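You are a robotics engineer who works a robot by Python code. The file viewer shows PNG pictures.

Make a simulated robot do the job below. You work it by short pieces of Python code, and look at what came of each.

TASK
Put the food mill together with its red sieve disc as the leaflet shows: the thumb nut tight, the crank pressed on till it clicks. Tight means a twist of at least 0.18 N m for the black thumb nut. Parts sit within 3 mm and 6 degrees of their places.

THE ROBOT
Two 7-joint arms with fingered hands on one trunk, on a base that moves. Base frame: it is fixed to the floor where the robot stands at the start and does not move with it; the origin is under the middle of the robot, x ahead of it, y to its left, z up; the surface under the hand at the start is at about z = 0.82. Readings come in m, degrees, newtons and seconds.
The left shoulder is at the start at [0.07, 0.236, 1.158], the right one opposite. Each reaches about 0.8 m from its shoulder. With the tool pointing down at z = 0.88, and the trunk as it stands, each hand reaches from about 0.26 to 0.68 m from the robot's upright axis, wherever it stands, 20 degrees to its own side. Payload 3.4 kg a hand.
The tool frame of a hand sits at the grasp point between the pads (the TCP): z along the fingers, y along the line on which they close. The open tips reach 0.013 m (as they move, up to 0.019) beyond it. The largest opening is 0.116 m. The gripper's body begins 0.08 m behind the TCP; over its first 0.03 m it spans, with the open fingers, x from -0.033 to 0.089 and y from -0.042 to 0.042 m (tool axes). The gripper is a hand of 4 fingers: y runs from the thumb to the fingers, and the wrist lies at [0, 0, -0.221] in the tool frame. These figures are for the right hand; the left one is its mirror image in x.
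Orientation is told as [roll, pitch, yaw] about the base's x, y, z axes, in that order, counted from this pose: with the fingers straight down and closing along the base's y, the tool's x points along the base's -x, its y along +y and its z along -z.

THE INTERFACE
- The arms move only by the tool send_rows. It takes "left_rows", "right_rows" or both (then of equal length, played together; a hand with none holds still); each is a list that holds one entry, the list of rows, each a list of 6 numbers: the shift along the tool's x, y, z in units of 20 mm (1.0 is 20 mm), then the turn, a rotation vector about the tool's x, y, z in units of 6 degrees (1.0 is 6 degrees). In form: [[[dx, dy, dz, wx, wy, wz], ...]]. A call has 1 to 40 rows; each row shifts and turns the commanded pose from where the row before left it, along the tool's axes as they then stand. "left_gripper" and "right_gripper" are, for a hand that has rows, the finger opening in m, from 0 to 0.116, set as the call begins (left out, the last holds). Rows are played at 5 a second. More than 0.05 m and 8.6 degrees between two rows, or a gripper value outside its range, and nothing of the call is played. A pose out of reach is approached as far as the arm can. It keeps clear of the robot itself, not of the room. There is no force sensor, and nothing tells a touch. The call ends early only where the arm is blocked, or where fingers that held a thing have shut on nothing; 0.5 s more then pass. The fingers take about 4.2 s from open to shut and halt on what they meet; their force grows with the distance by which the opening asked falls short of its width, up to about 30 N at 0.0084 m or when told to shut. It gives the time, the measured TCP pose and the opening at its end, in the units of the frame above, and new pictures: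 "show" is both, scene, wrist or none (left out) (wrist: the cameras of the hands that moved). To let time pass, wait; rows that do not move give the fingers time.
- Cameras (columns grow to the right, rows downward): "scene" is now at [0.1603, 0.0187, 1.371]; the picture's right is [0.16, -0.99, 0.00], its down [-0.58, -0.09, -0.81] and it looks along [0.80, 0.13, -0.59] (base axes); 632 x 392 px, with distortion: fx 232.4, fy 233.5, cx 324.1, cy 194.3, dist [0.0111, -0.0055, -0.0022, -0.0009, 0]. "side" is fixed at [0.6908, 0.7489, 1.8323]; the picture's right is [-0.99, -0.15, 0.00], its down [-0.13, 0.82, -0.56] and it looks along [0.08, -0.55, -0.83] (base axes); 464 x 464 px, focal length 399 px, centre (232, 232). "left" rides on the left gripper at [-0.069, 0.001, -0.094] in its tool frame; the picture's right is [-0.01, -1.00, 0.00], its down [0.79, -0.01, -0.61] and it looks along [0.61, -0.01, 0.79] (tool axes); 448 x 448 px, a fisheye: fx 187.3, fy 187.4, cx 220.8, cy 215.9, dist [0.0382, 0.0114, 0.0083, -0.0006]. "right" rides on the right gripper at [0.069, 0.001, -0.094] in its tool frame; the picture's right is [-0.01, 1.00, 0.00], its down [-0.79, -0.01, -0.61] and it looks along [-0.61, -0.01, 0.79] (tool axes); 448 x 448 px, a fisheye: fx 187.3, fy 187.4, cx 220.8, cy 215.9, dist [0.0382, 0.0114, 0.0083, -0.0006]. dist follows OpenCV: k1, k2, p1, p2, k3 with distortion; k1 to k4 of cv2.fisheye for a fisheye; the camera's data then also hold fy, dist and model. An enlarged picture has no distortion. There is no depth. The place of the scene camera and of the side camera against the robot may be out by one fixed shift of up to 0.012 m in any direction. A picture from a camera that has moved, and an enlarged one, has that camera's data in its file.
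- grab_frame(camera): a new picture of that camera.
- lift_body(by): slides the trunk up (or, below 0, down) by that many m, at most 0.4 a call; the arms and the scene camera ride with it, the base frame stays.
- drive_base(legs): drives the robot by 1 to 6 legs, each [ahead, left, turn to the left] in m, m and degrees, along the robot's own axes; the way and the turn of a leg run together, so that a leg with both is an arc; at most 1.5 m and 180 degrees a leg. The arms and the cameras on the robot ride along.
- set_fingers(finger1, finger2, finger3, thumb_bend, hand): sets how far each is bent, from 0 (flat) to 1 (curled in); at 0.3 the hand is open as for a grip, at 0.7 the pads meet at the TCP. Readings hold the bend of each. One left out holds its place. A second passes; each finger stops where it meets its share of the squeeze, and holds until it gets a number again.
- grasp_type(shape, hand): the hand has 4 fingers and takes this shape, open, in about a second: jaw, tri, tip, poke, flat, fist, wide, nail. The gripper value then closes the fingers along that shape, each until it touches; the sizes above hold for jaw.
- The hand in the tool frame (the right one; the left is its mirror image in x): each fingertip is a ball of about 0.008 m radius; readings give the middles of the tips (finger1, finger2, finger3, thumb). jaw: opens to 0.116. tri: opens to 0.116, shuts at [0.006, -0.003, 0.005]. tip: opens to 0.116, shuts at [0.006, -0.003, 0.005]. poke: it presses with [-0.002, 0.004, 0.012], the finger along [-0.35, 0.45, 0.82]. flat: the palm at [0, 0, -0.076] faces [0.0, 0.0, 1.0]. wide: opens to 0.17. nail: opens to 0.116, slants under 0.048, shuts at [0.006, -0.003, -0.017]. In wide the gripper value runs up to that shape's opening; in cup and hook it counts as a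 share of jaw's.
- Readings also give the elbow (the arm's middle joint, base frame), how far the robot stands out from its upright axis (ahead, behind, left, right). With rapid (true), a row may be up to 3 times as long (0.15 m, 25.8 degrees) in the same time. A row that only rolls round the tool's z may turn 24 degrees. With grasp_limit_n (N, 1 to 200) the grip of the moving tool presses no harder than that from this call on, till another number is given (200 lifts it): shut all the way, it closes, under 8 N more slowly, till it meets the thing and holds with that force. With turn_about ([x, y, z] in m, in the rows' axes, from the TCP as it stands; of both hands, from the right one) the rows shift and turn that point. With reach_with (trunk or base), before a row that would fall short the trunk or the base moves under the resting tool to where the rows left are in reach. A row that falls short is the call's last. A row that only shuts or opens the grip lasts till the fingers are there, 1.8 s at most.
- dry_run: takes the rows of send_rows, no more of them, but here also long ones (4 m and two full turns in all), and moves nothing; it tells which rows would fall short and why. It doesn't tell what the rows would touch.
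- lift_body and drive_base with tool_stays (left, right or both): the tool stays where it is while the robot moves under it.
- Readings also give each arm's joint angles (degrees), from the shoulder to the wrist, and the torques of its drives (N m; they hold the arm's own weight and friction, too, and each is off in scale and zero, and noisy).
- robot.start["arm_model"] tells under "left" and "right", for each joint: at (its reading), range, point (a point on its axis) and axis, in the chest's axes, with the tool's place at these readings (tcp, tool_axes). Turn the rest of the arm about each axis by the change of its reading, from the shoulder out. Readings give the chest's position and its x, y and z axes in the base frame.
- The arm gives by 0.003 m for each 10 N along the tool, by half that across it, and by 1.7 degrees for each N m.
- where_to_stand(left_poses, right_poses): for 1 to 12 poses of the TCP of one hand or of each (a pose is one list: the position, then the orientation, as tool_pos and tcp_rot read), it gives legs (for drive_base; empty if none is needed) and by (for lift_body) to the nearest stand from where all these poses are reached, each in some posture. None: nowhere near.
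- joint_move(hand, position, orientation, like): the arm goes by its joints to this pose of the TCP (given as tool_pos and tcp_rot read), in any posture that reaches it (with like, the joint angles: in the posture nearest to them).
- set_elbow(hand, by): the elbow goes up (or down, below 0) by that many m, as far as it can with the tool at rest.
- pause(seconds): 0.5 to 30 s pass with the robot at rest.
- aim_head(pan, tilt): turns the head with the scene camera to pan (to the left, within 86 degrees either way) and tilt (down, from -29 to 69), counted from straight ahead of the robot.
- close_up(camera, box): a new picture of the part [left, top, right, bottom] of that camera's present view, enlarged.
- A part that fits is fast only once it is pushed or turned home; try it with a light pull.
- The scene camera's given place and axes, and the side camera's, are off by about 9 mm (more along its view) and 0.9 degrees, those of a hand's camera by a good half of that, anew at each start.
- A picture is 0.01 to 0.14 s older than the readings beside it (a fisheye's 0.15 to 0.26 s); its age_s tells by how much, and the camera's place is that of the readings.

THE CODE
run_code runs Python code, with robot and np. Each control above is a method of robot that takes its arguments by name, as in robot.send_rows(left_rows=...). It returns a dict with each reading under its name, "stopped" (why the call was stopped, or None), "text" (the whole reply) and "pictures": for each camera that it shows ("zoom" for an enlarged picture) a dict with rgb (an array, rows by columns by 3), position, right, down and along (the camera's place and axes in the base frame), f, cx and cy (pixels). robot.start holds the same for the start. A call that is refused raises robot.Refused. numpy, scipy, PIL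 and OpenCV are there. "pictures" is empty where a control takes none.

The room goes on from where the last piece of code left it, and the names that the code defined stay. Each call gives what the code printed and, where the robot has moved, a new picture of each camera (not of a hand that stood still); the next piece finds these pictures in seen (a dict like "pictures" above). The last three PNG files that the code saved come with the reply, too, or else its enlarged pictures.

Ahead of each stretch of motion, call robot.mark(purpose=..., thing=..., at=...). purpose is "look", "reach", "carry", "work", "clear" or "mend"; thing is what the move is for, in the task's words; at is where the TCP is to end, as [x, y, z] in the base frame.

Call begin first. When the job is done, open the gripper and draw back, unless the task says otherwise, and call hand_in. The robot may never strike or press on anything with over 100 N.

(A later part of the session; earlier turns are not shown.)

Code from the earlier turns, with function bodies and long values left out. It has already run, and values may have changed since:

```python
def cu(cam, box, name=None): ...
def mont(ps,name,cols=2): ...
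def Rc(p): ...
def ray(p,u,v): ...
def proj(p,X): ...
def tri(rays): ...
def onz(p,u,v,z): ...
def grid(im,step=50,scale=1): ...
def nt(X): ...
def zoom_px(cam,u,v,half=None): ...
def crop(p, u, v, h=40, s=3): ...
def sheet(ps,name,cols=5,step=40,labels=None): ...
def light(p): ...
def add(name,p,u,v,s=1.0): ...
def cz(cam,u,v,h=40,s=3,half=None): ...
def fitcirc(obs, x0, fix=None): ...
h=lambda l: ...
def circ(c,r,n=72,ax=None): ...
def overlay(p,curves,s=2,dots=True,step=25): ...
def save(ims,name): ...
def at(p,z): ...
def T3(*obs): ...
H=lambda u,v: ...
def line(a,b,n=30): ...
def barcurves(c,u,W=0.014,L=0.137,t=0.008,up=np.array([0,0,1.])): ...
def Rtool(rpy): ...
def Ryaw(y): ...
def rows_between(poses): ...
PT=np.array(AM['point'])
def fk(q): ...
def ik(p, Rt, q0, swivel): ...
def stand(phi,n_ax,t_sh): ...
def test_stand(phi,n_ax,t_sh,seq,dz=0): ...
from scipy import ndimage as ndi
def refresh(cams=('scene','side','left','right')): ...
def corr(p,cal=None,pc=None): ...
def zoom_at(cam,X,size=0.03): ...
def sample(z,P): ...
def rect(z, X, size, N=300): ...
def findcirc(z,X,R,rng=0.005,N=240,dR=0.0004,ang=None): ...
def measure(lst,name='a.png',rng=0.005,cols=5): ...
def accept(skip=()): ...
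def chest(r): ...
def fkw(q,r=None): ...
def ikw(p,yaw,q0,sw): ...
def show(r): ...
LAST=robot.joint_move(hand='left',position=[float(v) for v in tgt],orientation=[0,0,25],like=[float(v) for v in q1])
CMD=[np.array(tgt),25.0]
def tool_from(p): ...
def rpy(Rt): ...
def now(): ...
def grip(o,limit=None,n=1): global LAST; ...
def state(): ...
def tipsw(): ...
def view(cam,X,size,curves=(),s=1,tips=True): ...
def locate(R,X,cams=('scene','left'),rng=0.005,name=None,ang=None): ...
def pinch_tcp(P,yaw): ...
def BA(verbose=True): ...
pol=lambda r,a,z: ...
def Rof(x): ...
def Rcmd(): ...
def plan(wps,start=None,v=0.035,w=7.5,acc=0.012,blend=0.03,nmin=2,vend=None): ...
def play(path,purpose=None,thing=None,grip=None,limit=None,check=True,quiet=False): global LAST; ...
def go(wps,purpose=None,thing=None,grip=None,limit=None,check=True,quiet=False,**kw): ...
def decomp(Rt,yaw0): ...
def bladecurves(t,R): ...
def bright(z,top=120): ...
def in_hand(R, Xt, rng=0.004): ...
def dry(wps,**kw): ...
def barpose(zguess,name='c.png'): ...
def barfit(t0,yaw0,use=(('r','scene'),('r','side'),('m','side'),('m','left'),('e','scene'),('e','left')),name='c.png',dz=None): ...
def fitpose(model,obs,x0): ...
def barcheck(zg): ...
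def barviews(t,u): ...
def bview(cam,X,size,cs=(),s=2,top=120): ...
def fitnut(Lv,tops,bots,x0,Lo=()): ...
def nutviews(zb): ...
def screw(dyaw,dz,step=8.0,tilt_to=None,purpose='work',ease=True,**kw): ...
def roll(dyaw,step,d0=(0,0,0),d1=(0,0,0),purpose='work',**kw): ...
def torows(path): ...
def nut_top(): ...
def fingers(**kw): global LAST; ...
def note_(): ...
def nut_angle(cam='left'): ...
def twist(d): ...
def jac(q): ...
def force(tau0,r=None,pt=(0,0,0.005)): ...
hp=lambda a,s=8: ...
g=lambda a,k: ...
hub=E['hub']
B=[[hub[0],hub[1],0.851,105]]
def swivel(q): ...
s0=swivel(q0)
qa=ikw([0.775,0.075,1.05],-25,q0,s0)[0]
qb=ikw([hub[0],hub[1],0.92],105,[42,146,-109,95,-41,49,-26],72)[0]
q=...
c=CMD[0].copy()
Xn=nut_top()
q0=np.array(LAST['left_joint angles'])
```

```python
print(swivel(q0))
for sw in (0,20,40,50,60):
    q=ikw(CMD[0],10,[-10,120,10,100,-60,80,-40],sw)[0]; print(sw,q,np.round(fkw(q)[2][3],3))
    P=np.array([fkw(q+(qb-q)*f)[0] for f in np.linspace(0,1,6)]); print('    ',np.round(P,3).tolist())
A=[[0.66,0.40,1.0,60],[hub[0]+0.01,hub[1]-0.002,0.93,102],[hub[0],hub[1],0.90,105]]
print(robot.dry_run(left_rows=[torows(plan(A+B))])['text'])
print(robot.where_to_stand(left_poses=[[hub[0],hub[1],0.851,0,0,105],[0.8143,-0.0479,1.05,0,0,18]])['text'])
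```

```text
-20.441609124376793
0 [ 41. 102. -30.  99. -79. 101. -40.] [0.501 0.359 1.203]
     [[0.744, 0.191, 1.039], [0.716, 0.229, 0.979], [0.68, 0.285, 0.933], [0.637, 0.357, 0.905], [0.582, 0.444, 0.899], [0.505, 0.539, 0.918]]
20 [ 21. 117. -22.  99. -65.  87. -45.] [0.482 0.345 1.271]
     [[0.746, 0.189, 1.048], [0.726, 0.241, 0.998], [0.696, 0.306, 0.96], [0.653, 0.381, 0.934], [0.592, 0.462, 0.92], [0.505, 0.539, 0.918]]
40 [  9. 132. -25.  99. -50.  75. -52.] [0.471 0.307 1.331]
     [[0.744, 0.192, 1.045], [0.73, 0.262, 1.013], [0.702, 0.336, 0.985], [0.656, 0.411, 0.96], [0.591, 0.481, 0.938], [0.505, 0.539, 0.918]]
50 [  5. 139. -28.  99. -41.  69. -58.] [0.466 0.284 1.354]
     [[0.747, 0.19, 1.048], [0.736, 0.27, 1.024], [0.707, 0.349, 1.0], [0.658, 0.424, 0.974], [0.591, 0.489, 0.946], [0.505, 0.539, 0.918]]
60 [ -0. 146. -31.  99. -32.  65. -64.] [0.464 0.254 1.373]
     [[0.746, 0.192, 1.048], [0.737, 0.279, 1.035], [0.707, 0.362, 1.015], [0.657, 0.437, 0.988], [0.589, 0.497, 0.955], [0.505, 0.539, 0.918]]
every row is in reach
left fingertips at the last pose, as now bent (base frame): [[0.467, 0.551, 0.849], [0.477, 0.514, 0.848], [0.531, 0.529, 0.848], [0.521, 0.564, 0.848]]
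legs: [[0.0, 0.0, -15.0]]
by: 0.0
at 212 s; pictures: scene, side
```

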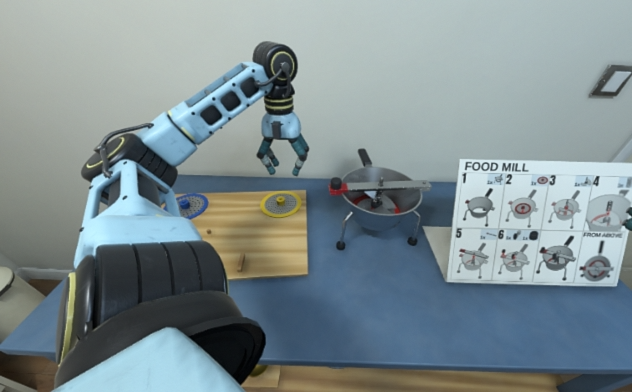

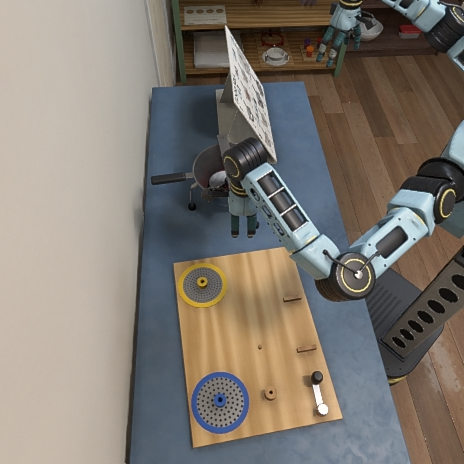

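```python
C=[[hub[0],hub[1],0.875,105],[0.60,0.48,0.92,90],[0.73,0.27,1.02,50],[0.78,0.12,1.065,30],[0.8143,-0.0479,1.06,18]]
print(dry(A+B+C,v=0.05,w=10,acc=0.05,blend=0.005))
go([[0.66,0.40,0.99,60],[hub[0]+0.012,hub[1]+0.004,0.925,103],[hub[0],hub[1],0.885,105]],'reach','crank')
tp,Rt=state()
print(locate(0.0112,hub,cams=('left','side'),name='c.png'), in_hand(0.0112,[0,0,tp[2]-hub[2]]))
cs=[circ(hub,0.0112,24),circ(at(hub,0.8276),0.014,24)]
save([view('left',hub,0.05,cs,2),view('side',hub,0.06,cs,2)],'a.png')
```

```text
(27, 'every row is in reach')
rows 17
t 216.1 stopped None 
 pos [0.4988, 0.5396, 0.888] rot [0.4, 0.0, 105.1] open 0.0411 
 tips [[-0.0189, 0.0284, 0.0045], [0.0188, 0.0281, 0.0049], [0.0198, -0.0272, 0.0049], [-0.018, -0.0279, 0.0054]] 
 q [-64.0, 22.5, 92.5, 94.9, -113.6, 104.2, -13.9] 
 tau [-5.43, 6.33, 4.62, 1.34, -0.08, -0.21, 0.03]
 cmd [0.5012 0.5401 0.885 ] 105.0 [0. 0.]
tool [0.4997 0.5407 0.8866] [  0.37  -0.06 104.95] cmd [0.5012 0.5401 0.885 ] 105.0 diff mm [-1.5  0.7  1.6]
   left [0.5024 0.5389 0.8534] 11.0
   side [0.5016 0.5407 0.8534] 11.0
(array([0.5021, 0.5412, 0.8573]), [0.0004, 0.0004]) (array([ 0.0025, -0.0024,  0.0332]), np.float64(0.011))
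at 216 s; pictures: scene, left, side, c.png, a.png
```

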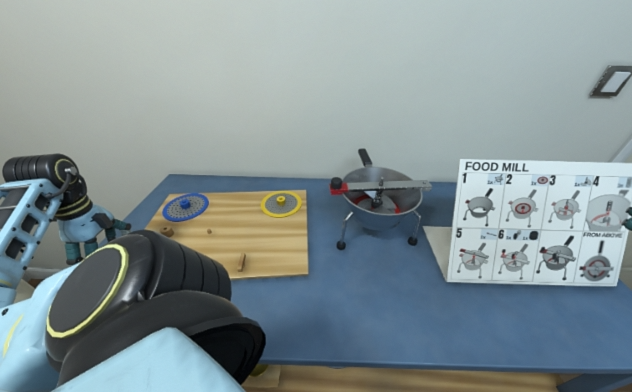

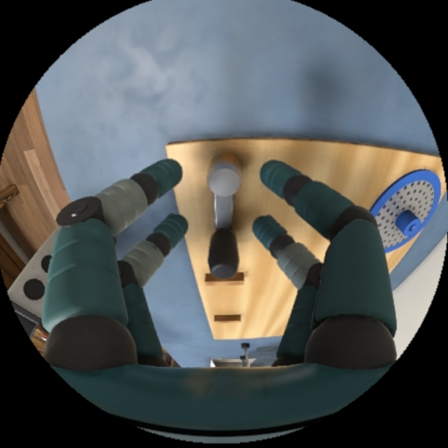

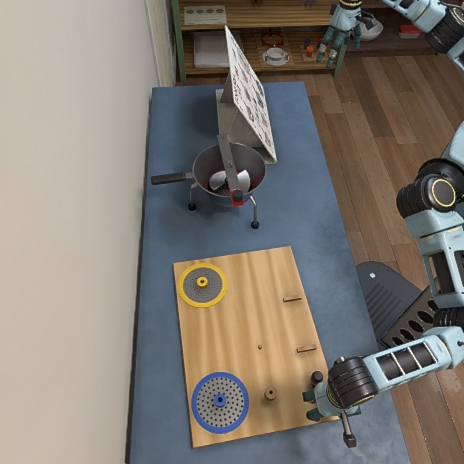

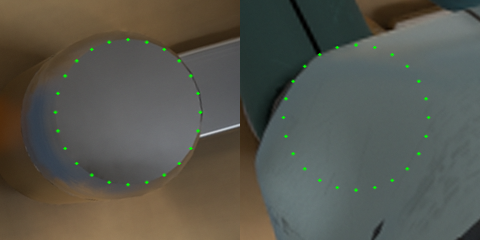

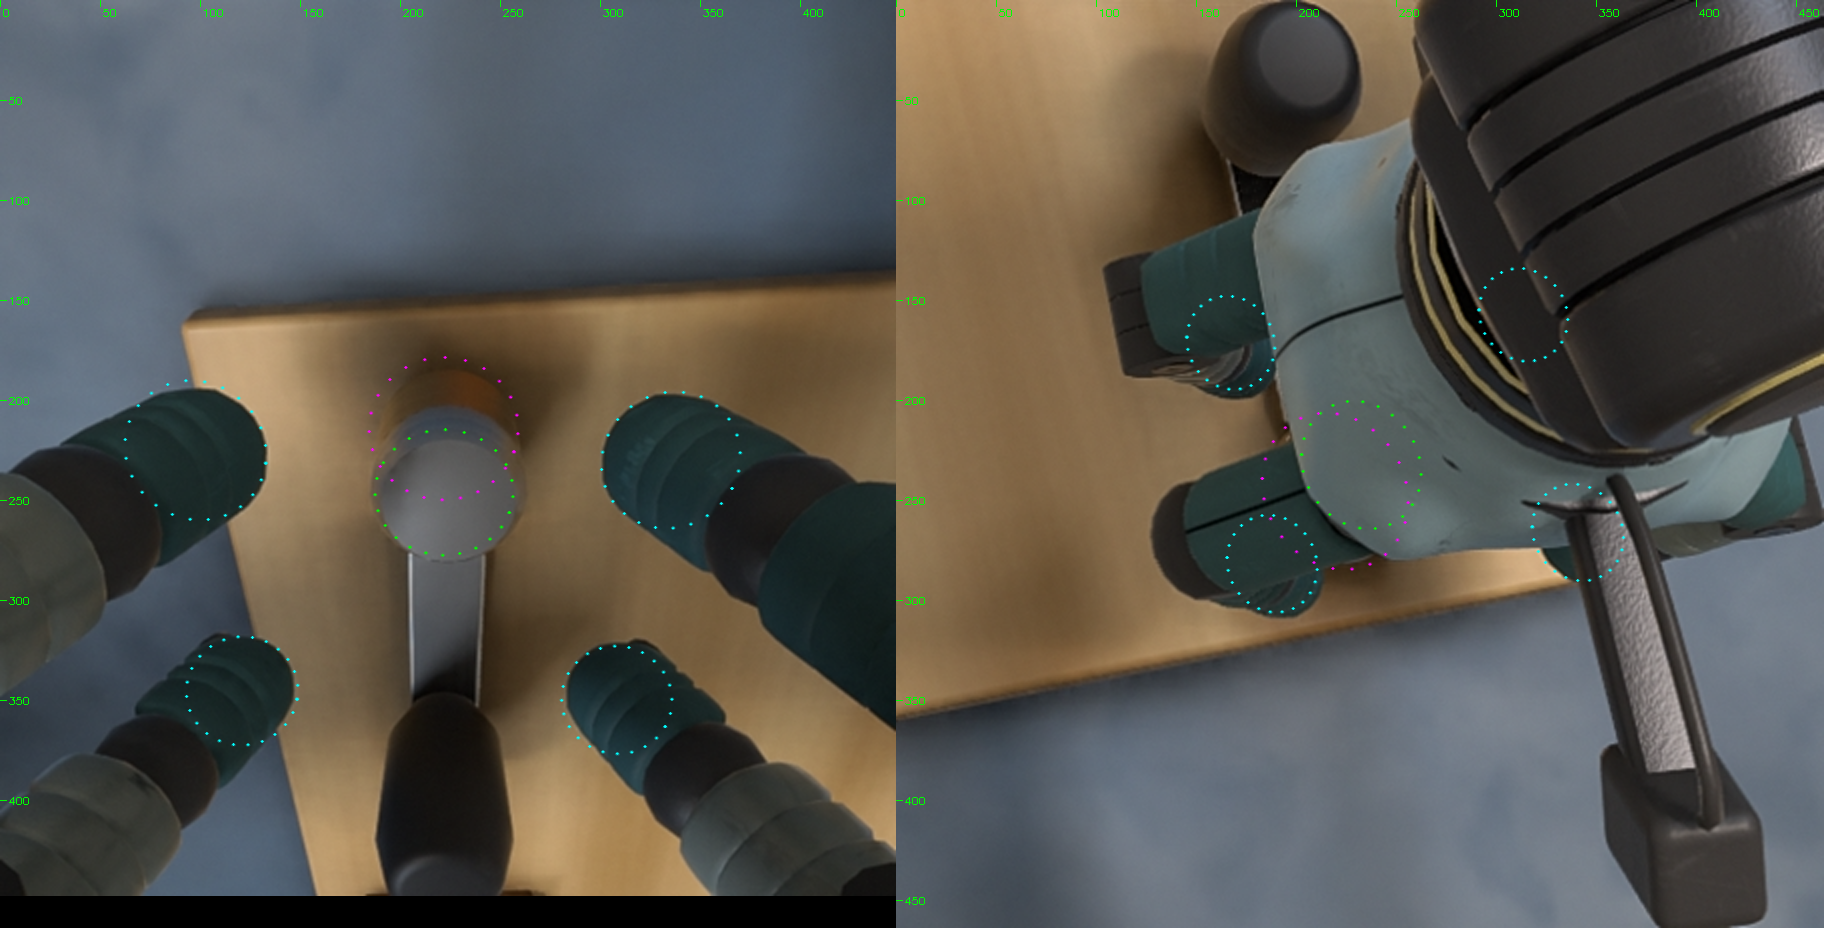

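```python
TOP=locate(0.0035,[0.813,-0.049,1.0095],cams=('scene','side'),rng=0.008,name='b.png'); print('shaft',TOP)
st=np.array([0.7755,0.0645,0.9964]); Xn=nut_top(); d=Xn-TOP[0]; print('lug angle',np.degrees(np.arctan2(d[1],d[0])),np.linalg.norm(d[:2]))
st=np.array([Xn[0],Xn[1],0.9964]); print('nut angle',nut_angle('scene'),nut_angle('side'))
go([[0.5032,0.5388,0.850,105]],'reach','crank',grip=0.03)
tp,Rt=state(); print(in_hand(0.0112,[0,0,tp[2]-hub[2]]))
save([view('left',hub,0.035,cs,2),view('side',hub,0.05,cs,2)],'a.png')
```

```text
scene [ 0.8114 -0.0481  1.0095] 3.5
   side [ 0.811  -0.0414  1.0095] 3.6
shaft (array([ 0.8125, -0.0468,  1.0068]), [0.0022, 0.0022])
nut top [0.7722 0.0649 1.0081] [0.0, 0.0]
lug angle 109.83795899189224 0.11875602048261744
nut angle 29.6 29.2
rows 4
t 217.4 stopped None 
 pos [0.5015, 0.5391, 0.8527] rot [0.4, 0.0, 105.0] open 0.0298 
 tips [[-0.0188, 0.0234, 0.0037], [0.0188, 0.0224, 0.0036], [0.0192, -0.0229, 0.0043], [-0.018, -0.0234, 0.0037]] 
 q [-57.5, 21.5, 89.4, 93.4, -120.0, 102.8, -16.1] 
 tau [-5.33, 6.45, 4.32, 1.98, -0.08, -0.21, -0.01]
 cmd [0.5032 0.5388 0.85  ] 105.0 [0. 0.]
tool [0.5008 0.5394 0.8513] [  0.33  -0.04 104.92] cmd [0.5032 0.5388 0.85  ] 105.0 diff mm [-2.4  0.6  1.3]
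(array([-0.001 ,  0.0006, -0.0021]), np.float64(0.0108))
at 217 s; pictures: scene, left, side, b.png, c.png, a.png
```

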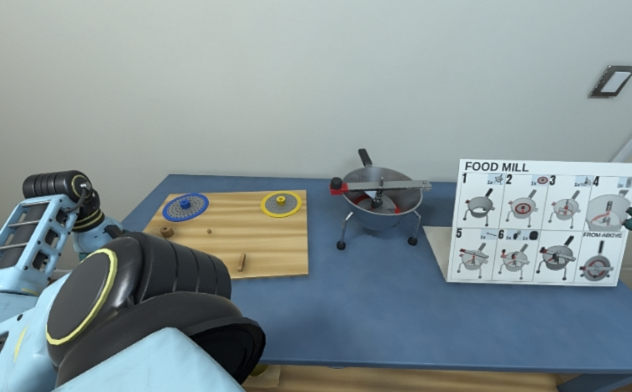

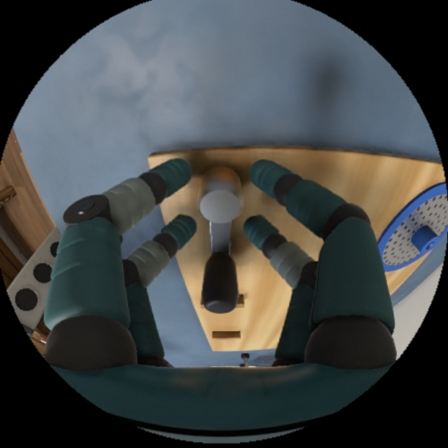

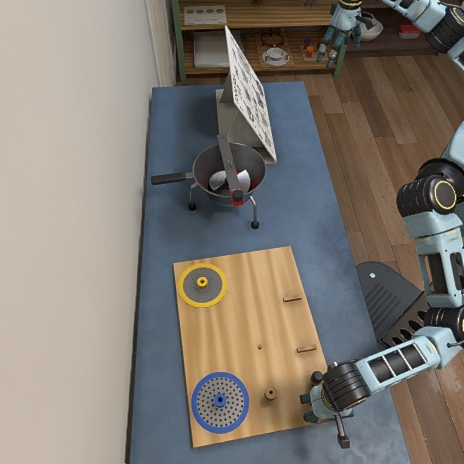

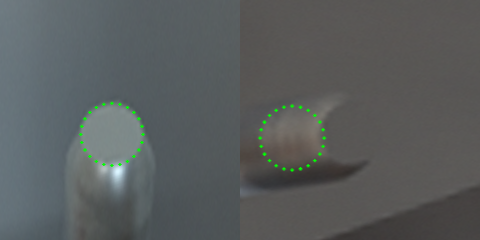

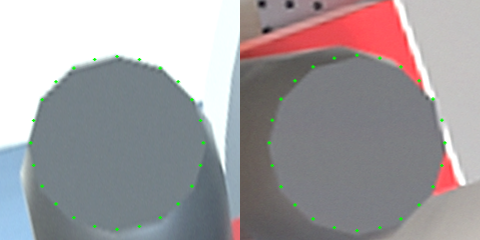

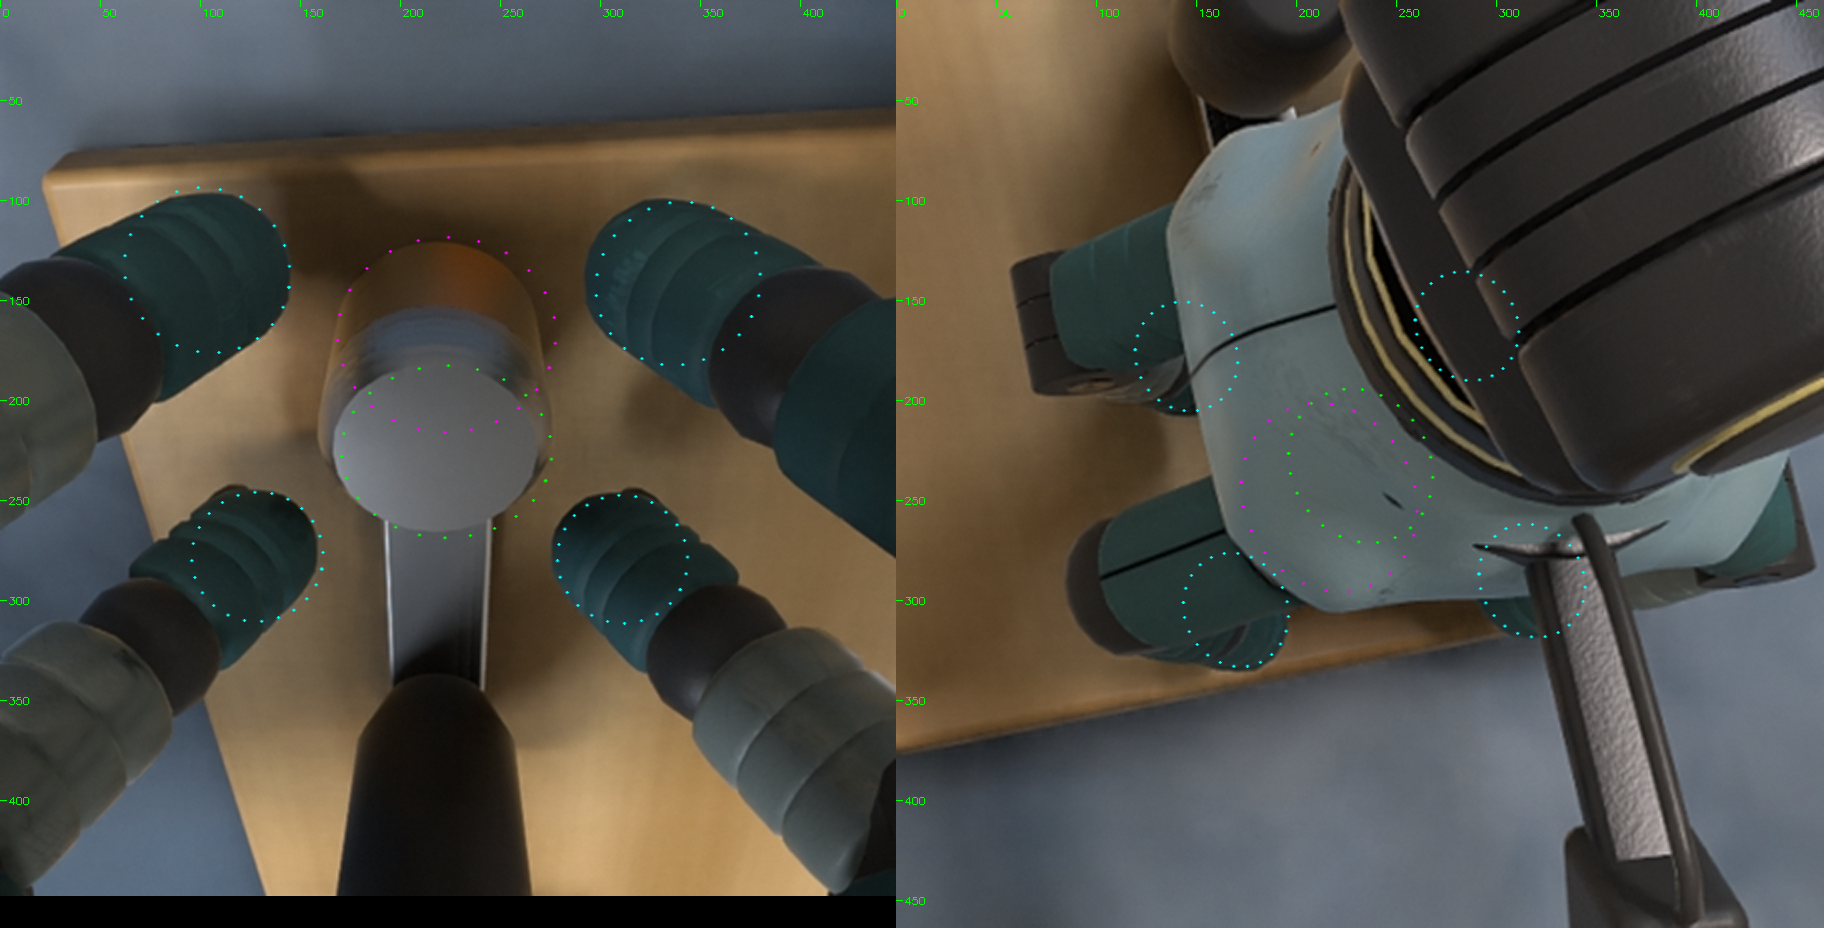

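```python
robot.mark(purpose='reach',thing='crank',at=[float(v) for v in CMD[0]])
fingers(finger1=0.722,finger2=0.722,finger3=0.722,thumb_bend=0.722)
tp,Rt=state(); print(in_hand(0.0110,[0,0,-0.0015]))
save([view('left',hub,0.035,cs,2),view('side',hub,0.07,cs,2)],'a.png')
```

```text
t 218.8 stopped None 
 pos [0.5015, 0.5391, 0.8528] rot [0.4, 0.0, 105.0] open 0.0001 
 tips [[-0.0191, 0.0063, 0.0038], [0.0184, 0.0054, 0.0039], [0.0196, -0.0081, 0.0037], [-0.0185, -0.0076, 0.0044]] 
 q [-57.6, 21.5, 89.4, 93.5, -120.0, 102.8, -16.1] 
 tau [-5.63, 7.3, 4.5, 1.74, 0.0, -0.1, 0.02]
 bend [0.71, 0.71, 0.7, 0.71]
tool [0.5008 0.5394 0.8515] [  0.31  -0.07 104.93] cmd [0.5032 0.5388 0.85  ] 105.0 diff mm [-2.4  0.6  1.5]
(array([ 0.0019, -0.0005, -0.0015]), np.float64(0.0113))
at 219 s; pictures: scene, left, side, a.png
```

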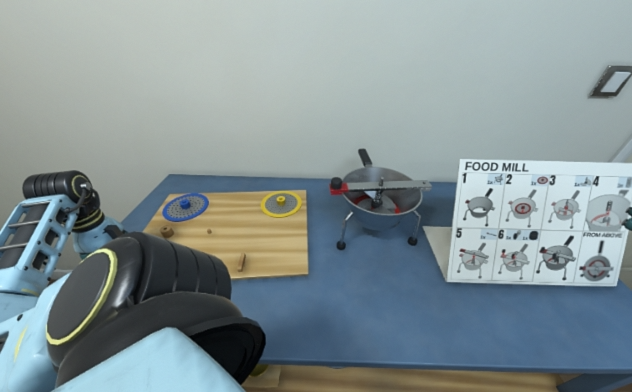

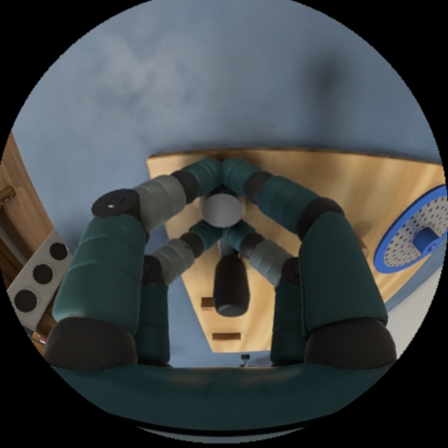

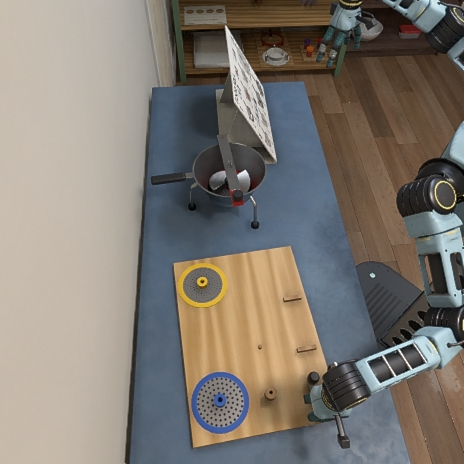

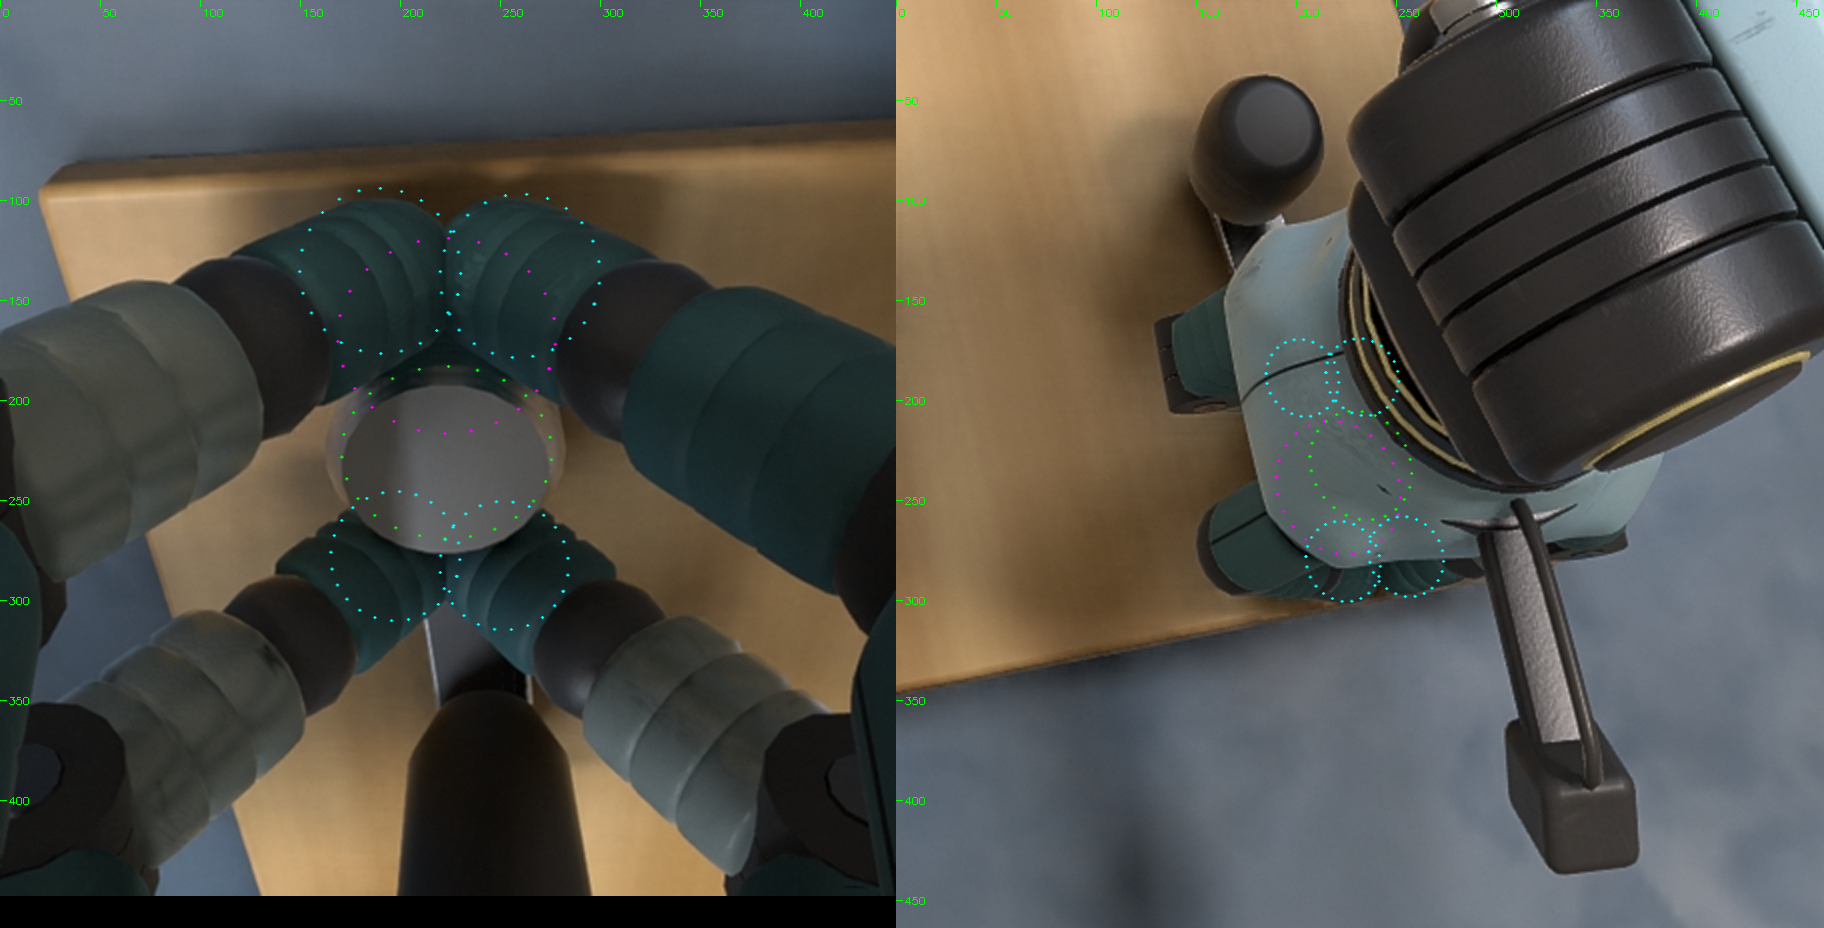

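```python
zb=cu('left',[180,170,270,330]); 
go([[0.5032,0.5388,0.862,105],[0.510,0.535,0.878,104]],'carry','crank',acc=0.006)
tp,Rt=state(); print(in_hand(0.0112,[0,0,-0.0015]))
za=cu('left',[180,170,270,330])
save([grid(zb['rgb'],50,2),grid(za['rgb'],50,2)],'a.png')
save([view('side',tp+Rt@[0.035,0,0],0.07,(),2)],'b.png')
```

```text
rows 5
t 220.5 stopped None 
 pos [0.5067, 0.5348, 0.8796] rot [0.4, -0.1, 104.2] open 0.0001 
 tips [[-0.0181, 0.0068, 0.0037], [0.0191, 0.0069, 0.0034], [0.0192, -0.007, 0.003], [-0.0185, -0.0076, 0.0044]] 
 q [-59.3, 23.2, 91.9, 95.2, -117.9, 106.1, -14.8] 
 tau [-5.6, 7.55, 4.65, 1.88, 0.03, -0.14, 0.0]
 cmd [0.51  0.535 0.878] 104.0 [0. 0.]
tool [0.5085 0.5359 0.8768] [  0.47  -0.17 103.82] cmd [0.51  0.535 0.878] 104.0 diff mm [-1.5  0.9 -1.2]
(array([ 0.0016,  0.0002, -0.0015]), np.float64(0.0108))
at 221 s; pictures: scene, left, side, a.png, b.png
```

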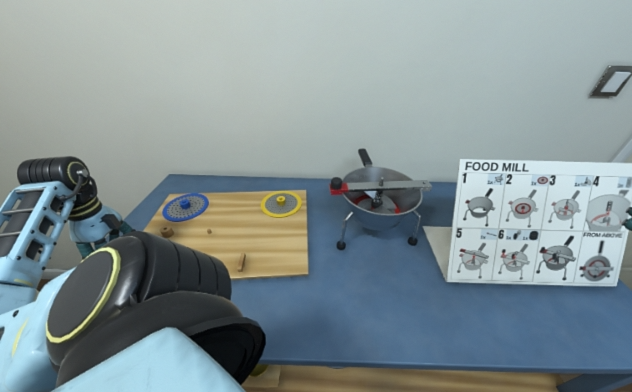

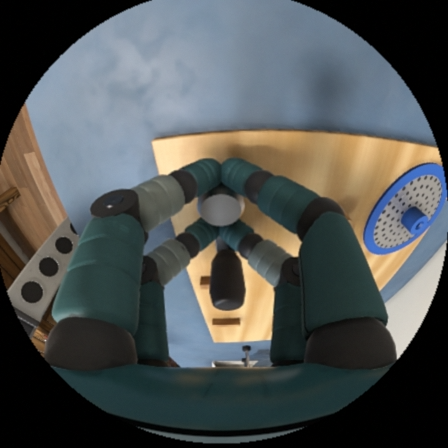

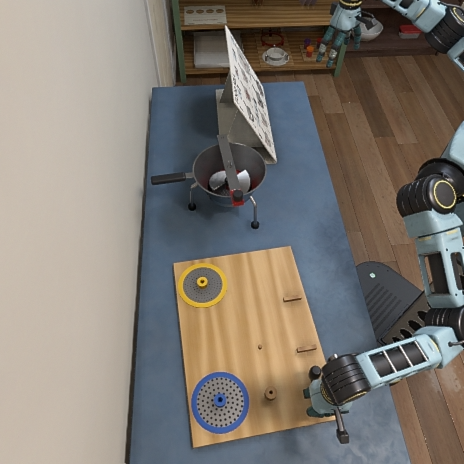

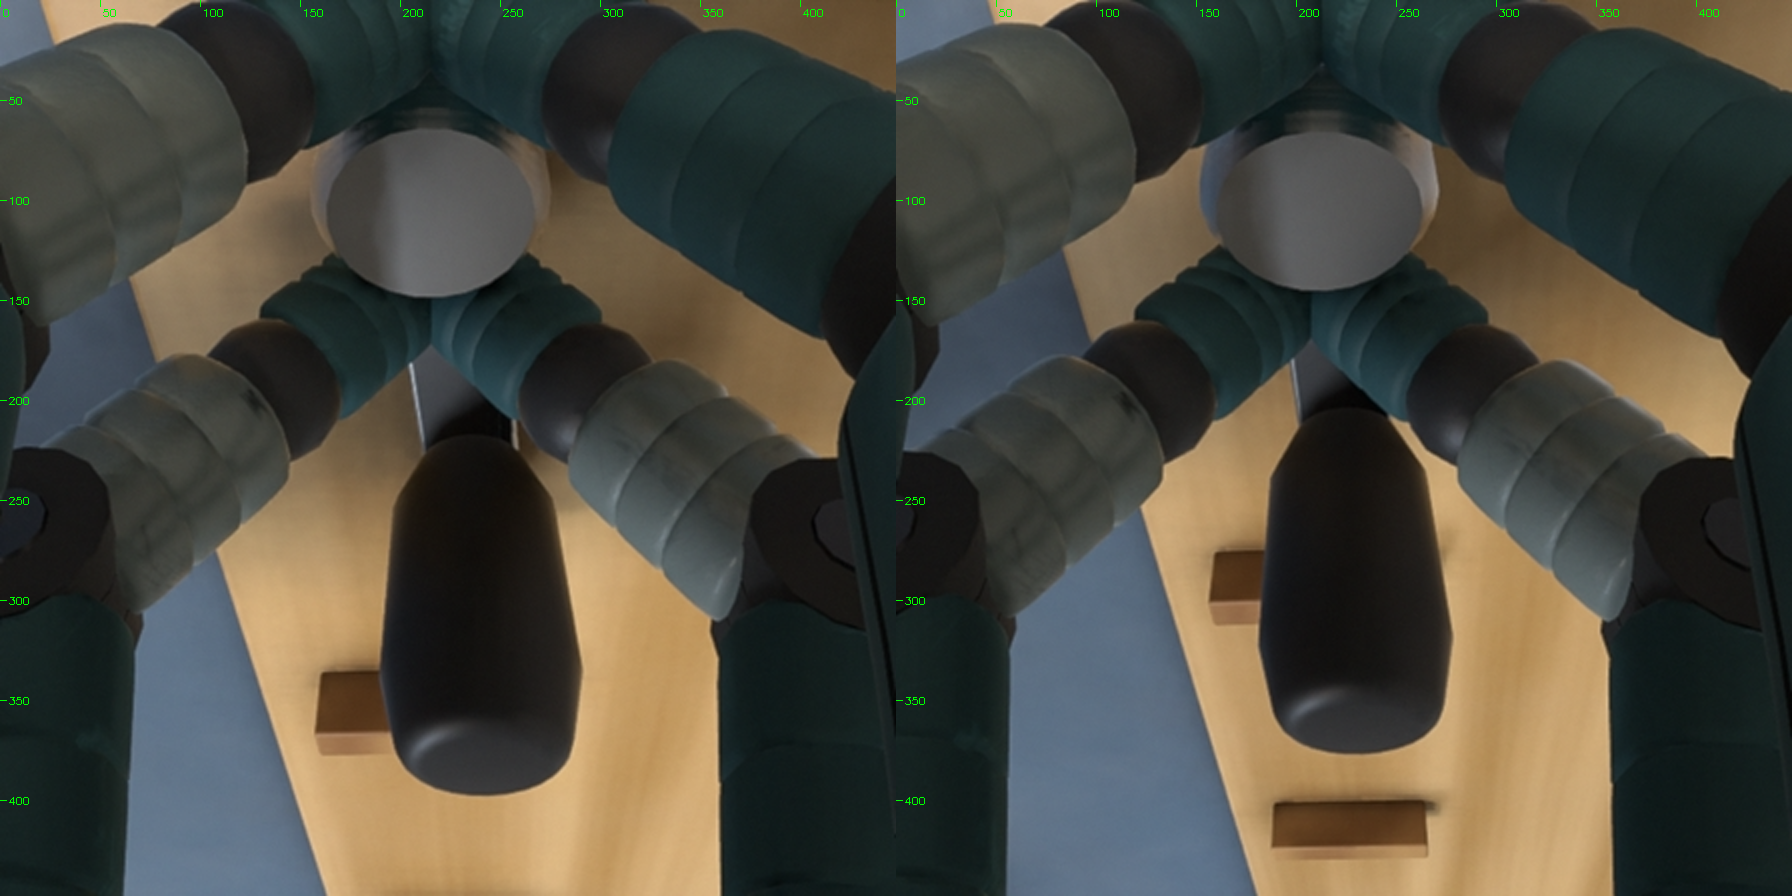

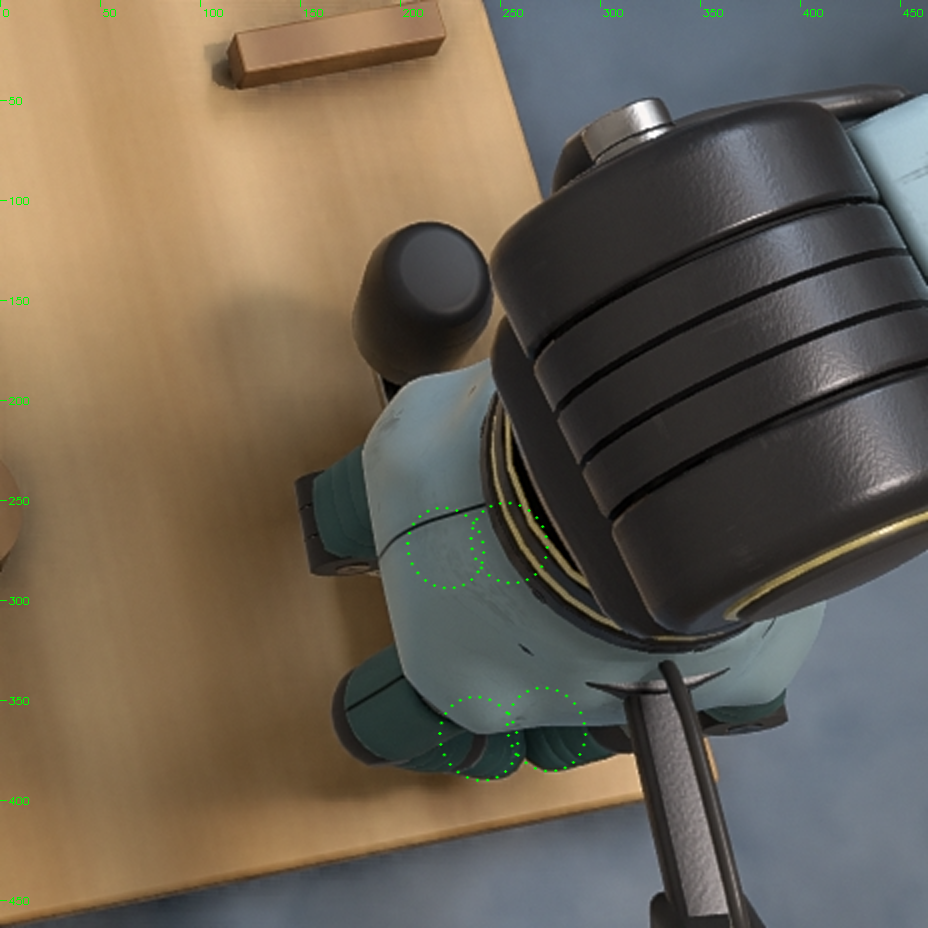

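```python
LAST=robot.pause(seconds=1.0); refresh()
zc=cu('left',[180,170,270,330])
def edges(z):
    g=z['rgb'].astype(float).mean(2); col=ndi.gaussian_filter1d(g[:,222:234].mean(1),1); d=np.gradient(col)
    i=350+np.argmax(d[350:399]); k=i+0.5*(d[i-1]-d[i+1])/(d[i-1]-2*d[i]+d[i+1])
    col=ndi.gaussian_filter1d(g[:,206:218].mean(1),1); d=np.gradient(col)
    return round(k,1),50+np.argmax(d[50:90]),130+np.argmin(d[130:170])
print(edges(zb),edges(za),edges(zc))
save([grid(za['rgb'],50,2),grid(zc['rgb'],50,2)],'a.png')
```

```text
(np.float64(396.1), np.int64(64), np.int64(148)) (np.float64(376.5), np.int64(55), np.int64(145)) (np.float64(366.2), np.int64(58), np.int64(145))
at 223 s; pictures: scene, side, a.png
```

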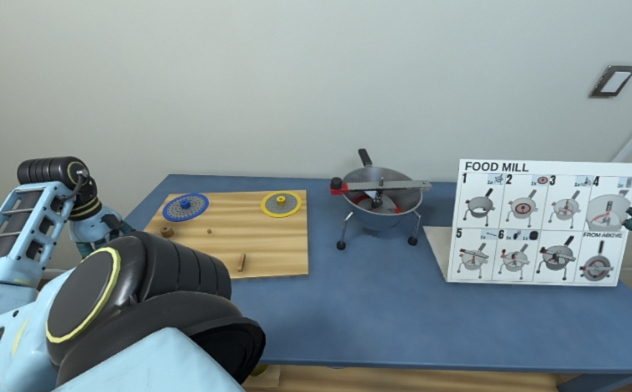

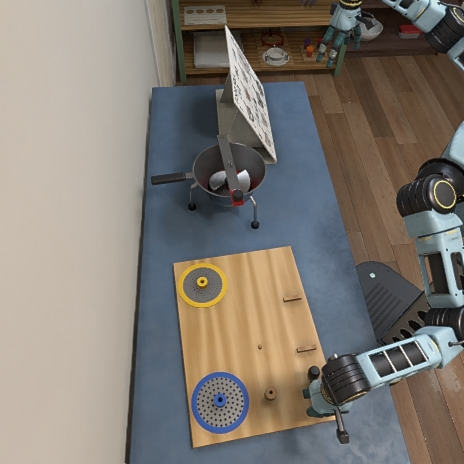

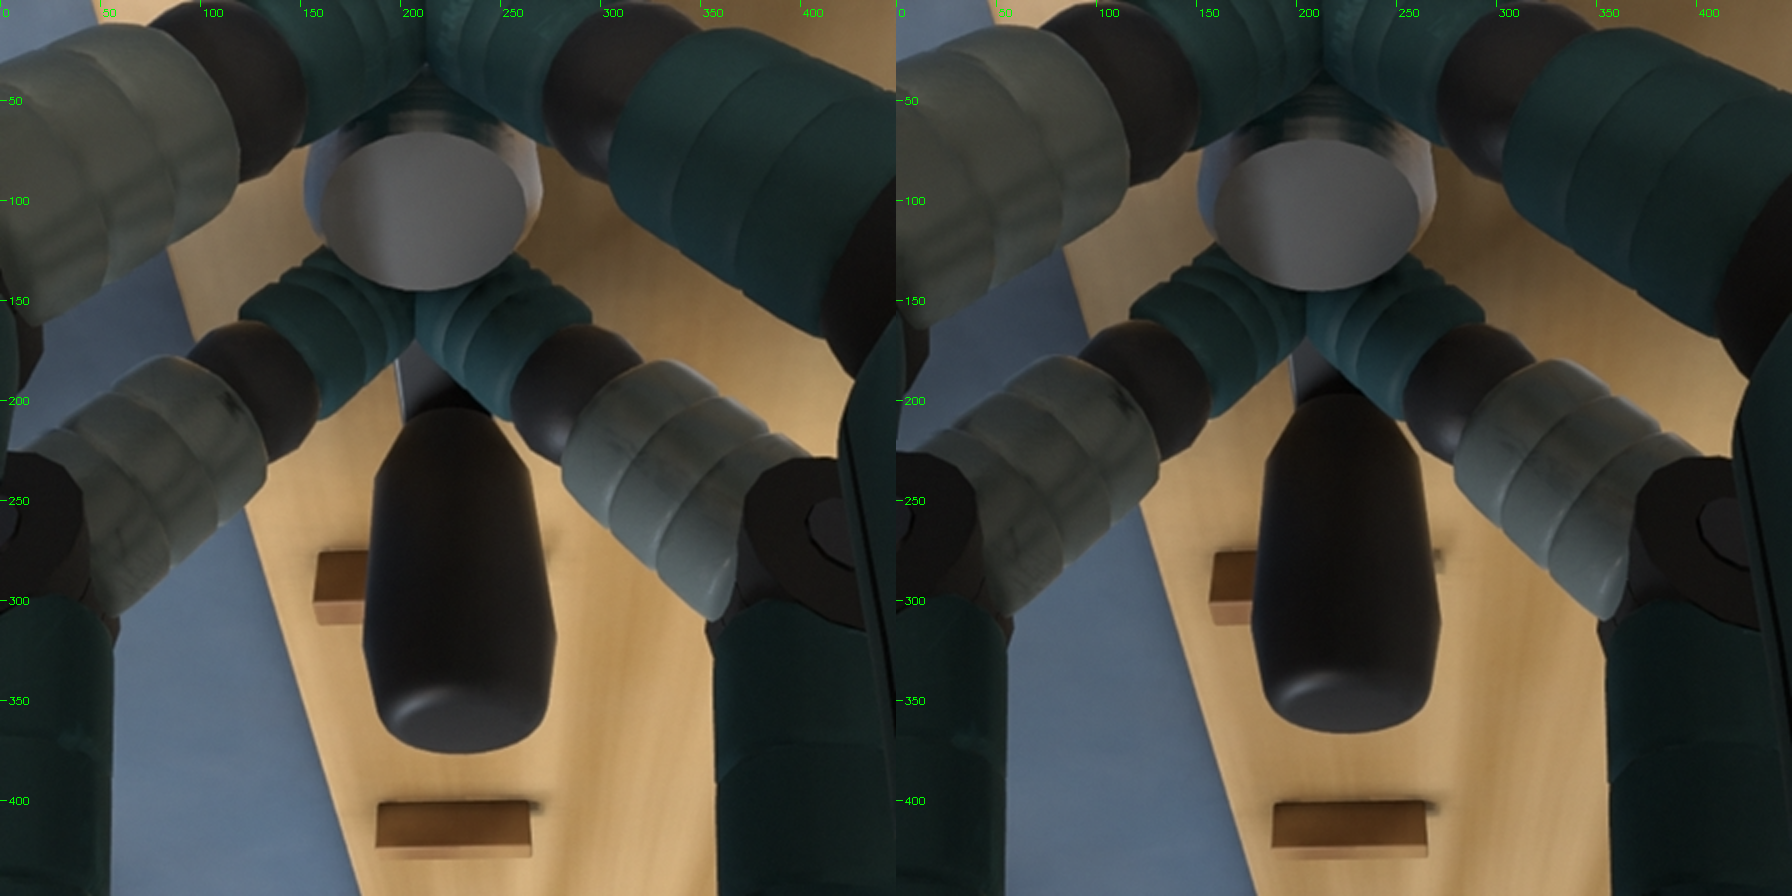

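```python
assert Rof(np.array([0,0,0,16,-2.2,7.7]))[2,0]>0.1
W=[[0.60,0.48,0.92,90,0,0],[0.73,0.27,1.02,50,-1,2],[0.78,0.11,1.068,28,-2,5],[0.810,-0.040,1.062,17,-2.2,7.5],[0.8125,-0.048,1.040,16,-2.2,7.7]]
go(W,'carry','crank',acc=0.009,vend=0.006,blend=[0.05,0.05,0.05,0.015])
tp,Rt=state()
zd=cu('left',[180,170,270,330]); 
TOP=np.array([0.8112,-0.0480,1.0095])
Hc=tp+Rt@[0,0,0.004]
cs=[circ(TOP,0.0035,12),circ(Hc+[0,0,0.0055],0.0112,24),circ(Hc+[0,0,-0.0203],0.013,24)]
save([view('scene',TOP+[-0.02,-0.005,0.02],0.04,cs,2,tips=False)],'a.png')
save([view('side',TOP+[-0.028,-0.01,0.025],0.05,cs,2,tips=False),view('left',TOP+[0,0,0.012],0.035,cs,2,tips=False)],'b.png')
save([grid(zc['rgb'],50,2),grid(zd['rgb'],50,2)],'c.png')
```

```text
rows 26
t 228.2 stopped None 
 pos [0.8113, -0.048, 1.0396] rot [2.3, 7.9, 16.4] open 0.0001 
 tips [[-0.0192, 0.0071, 0.0028], [0.019, 0.007, 0.0045], [0.0185, -0.0068, 0.0025], [-0.0185, -0.0076, 0.0044]] 
 q [-59.0, 139.6, 50.0, 55.2, -55.1, 94.7, -30.2] 
 tau [10.32, 3.31, 3.73, -2.6, 0.12, -0.14, 0.02]
 cmd [ 0.8125 -0.048   1.04  ] 16.0 [-2.2  7.7]
tool [ 0.8116 -0.0478  1.0398] [ 2.25  7.9  16.2 ] cmd [ 0.8125 -0.048   1.04  ] 16.0 diff mm [-0.9  0.2 -0.2]
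at 228 s; pictures: scene, left, side, a.png, b.png, c.png
```

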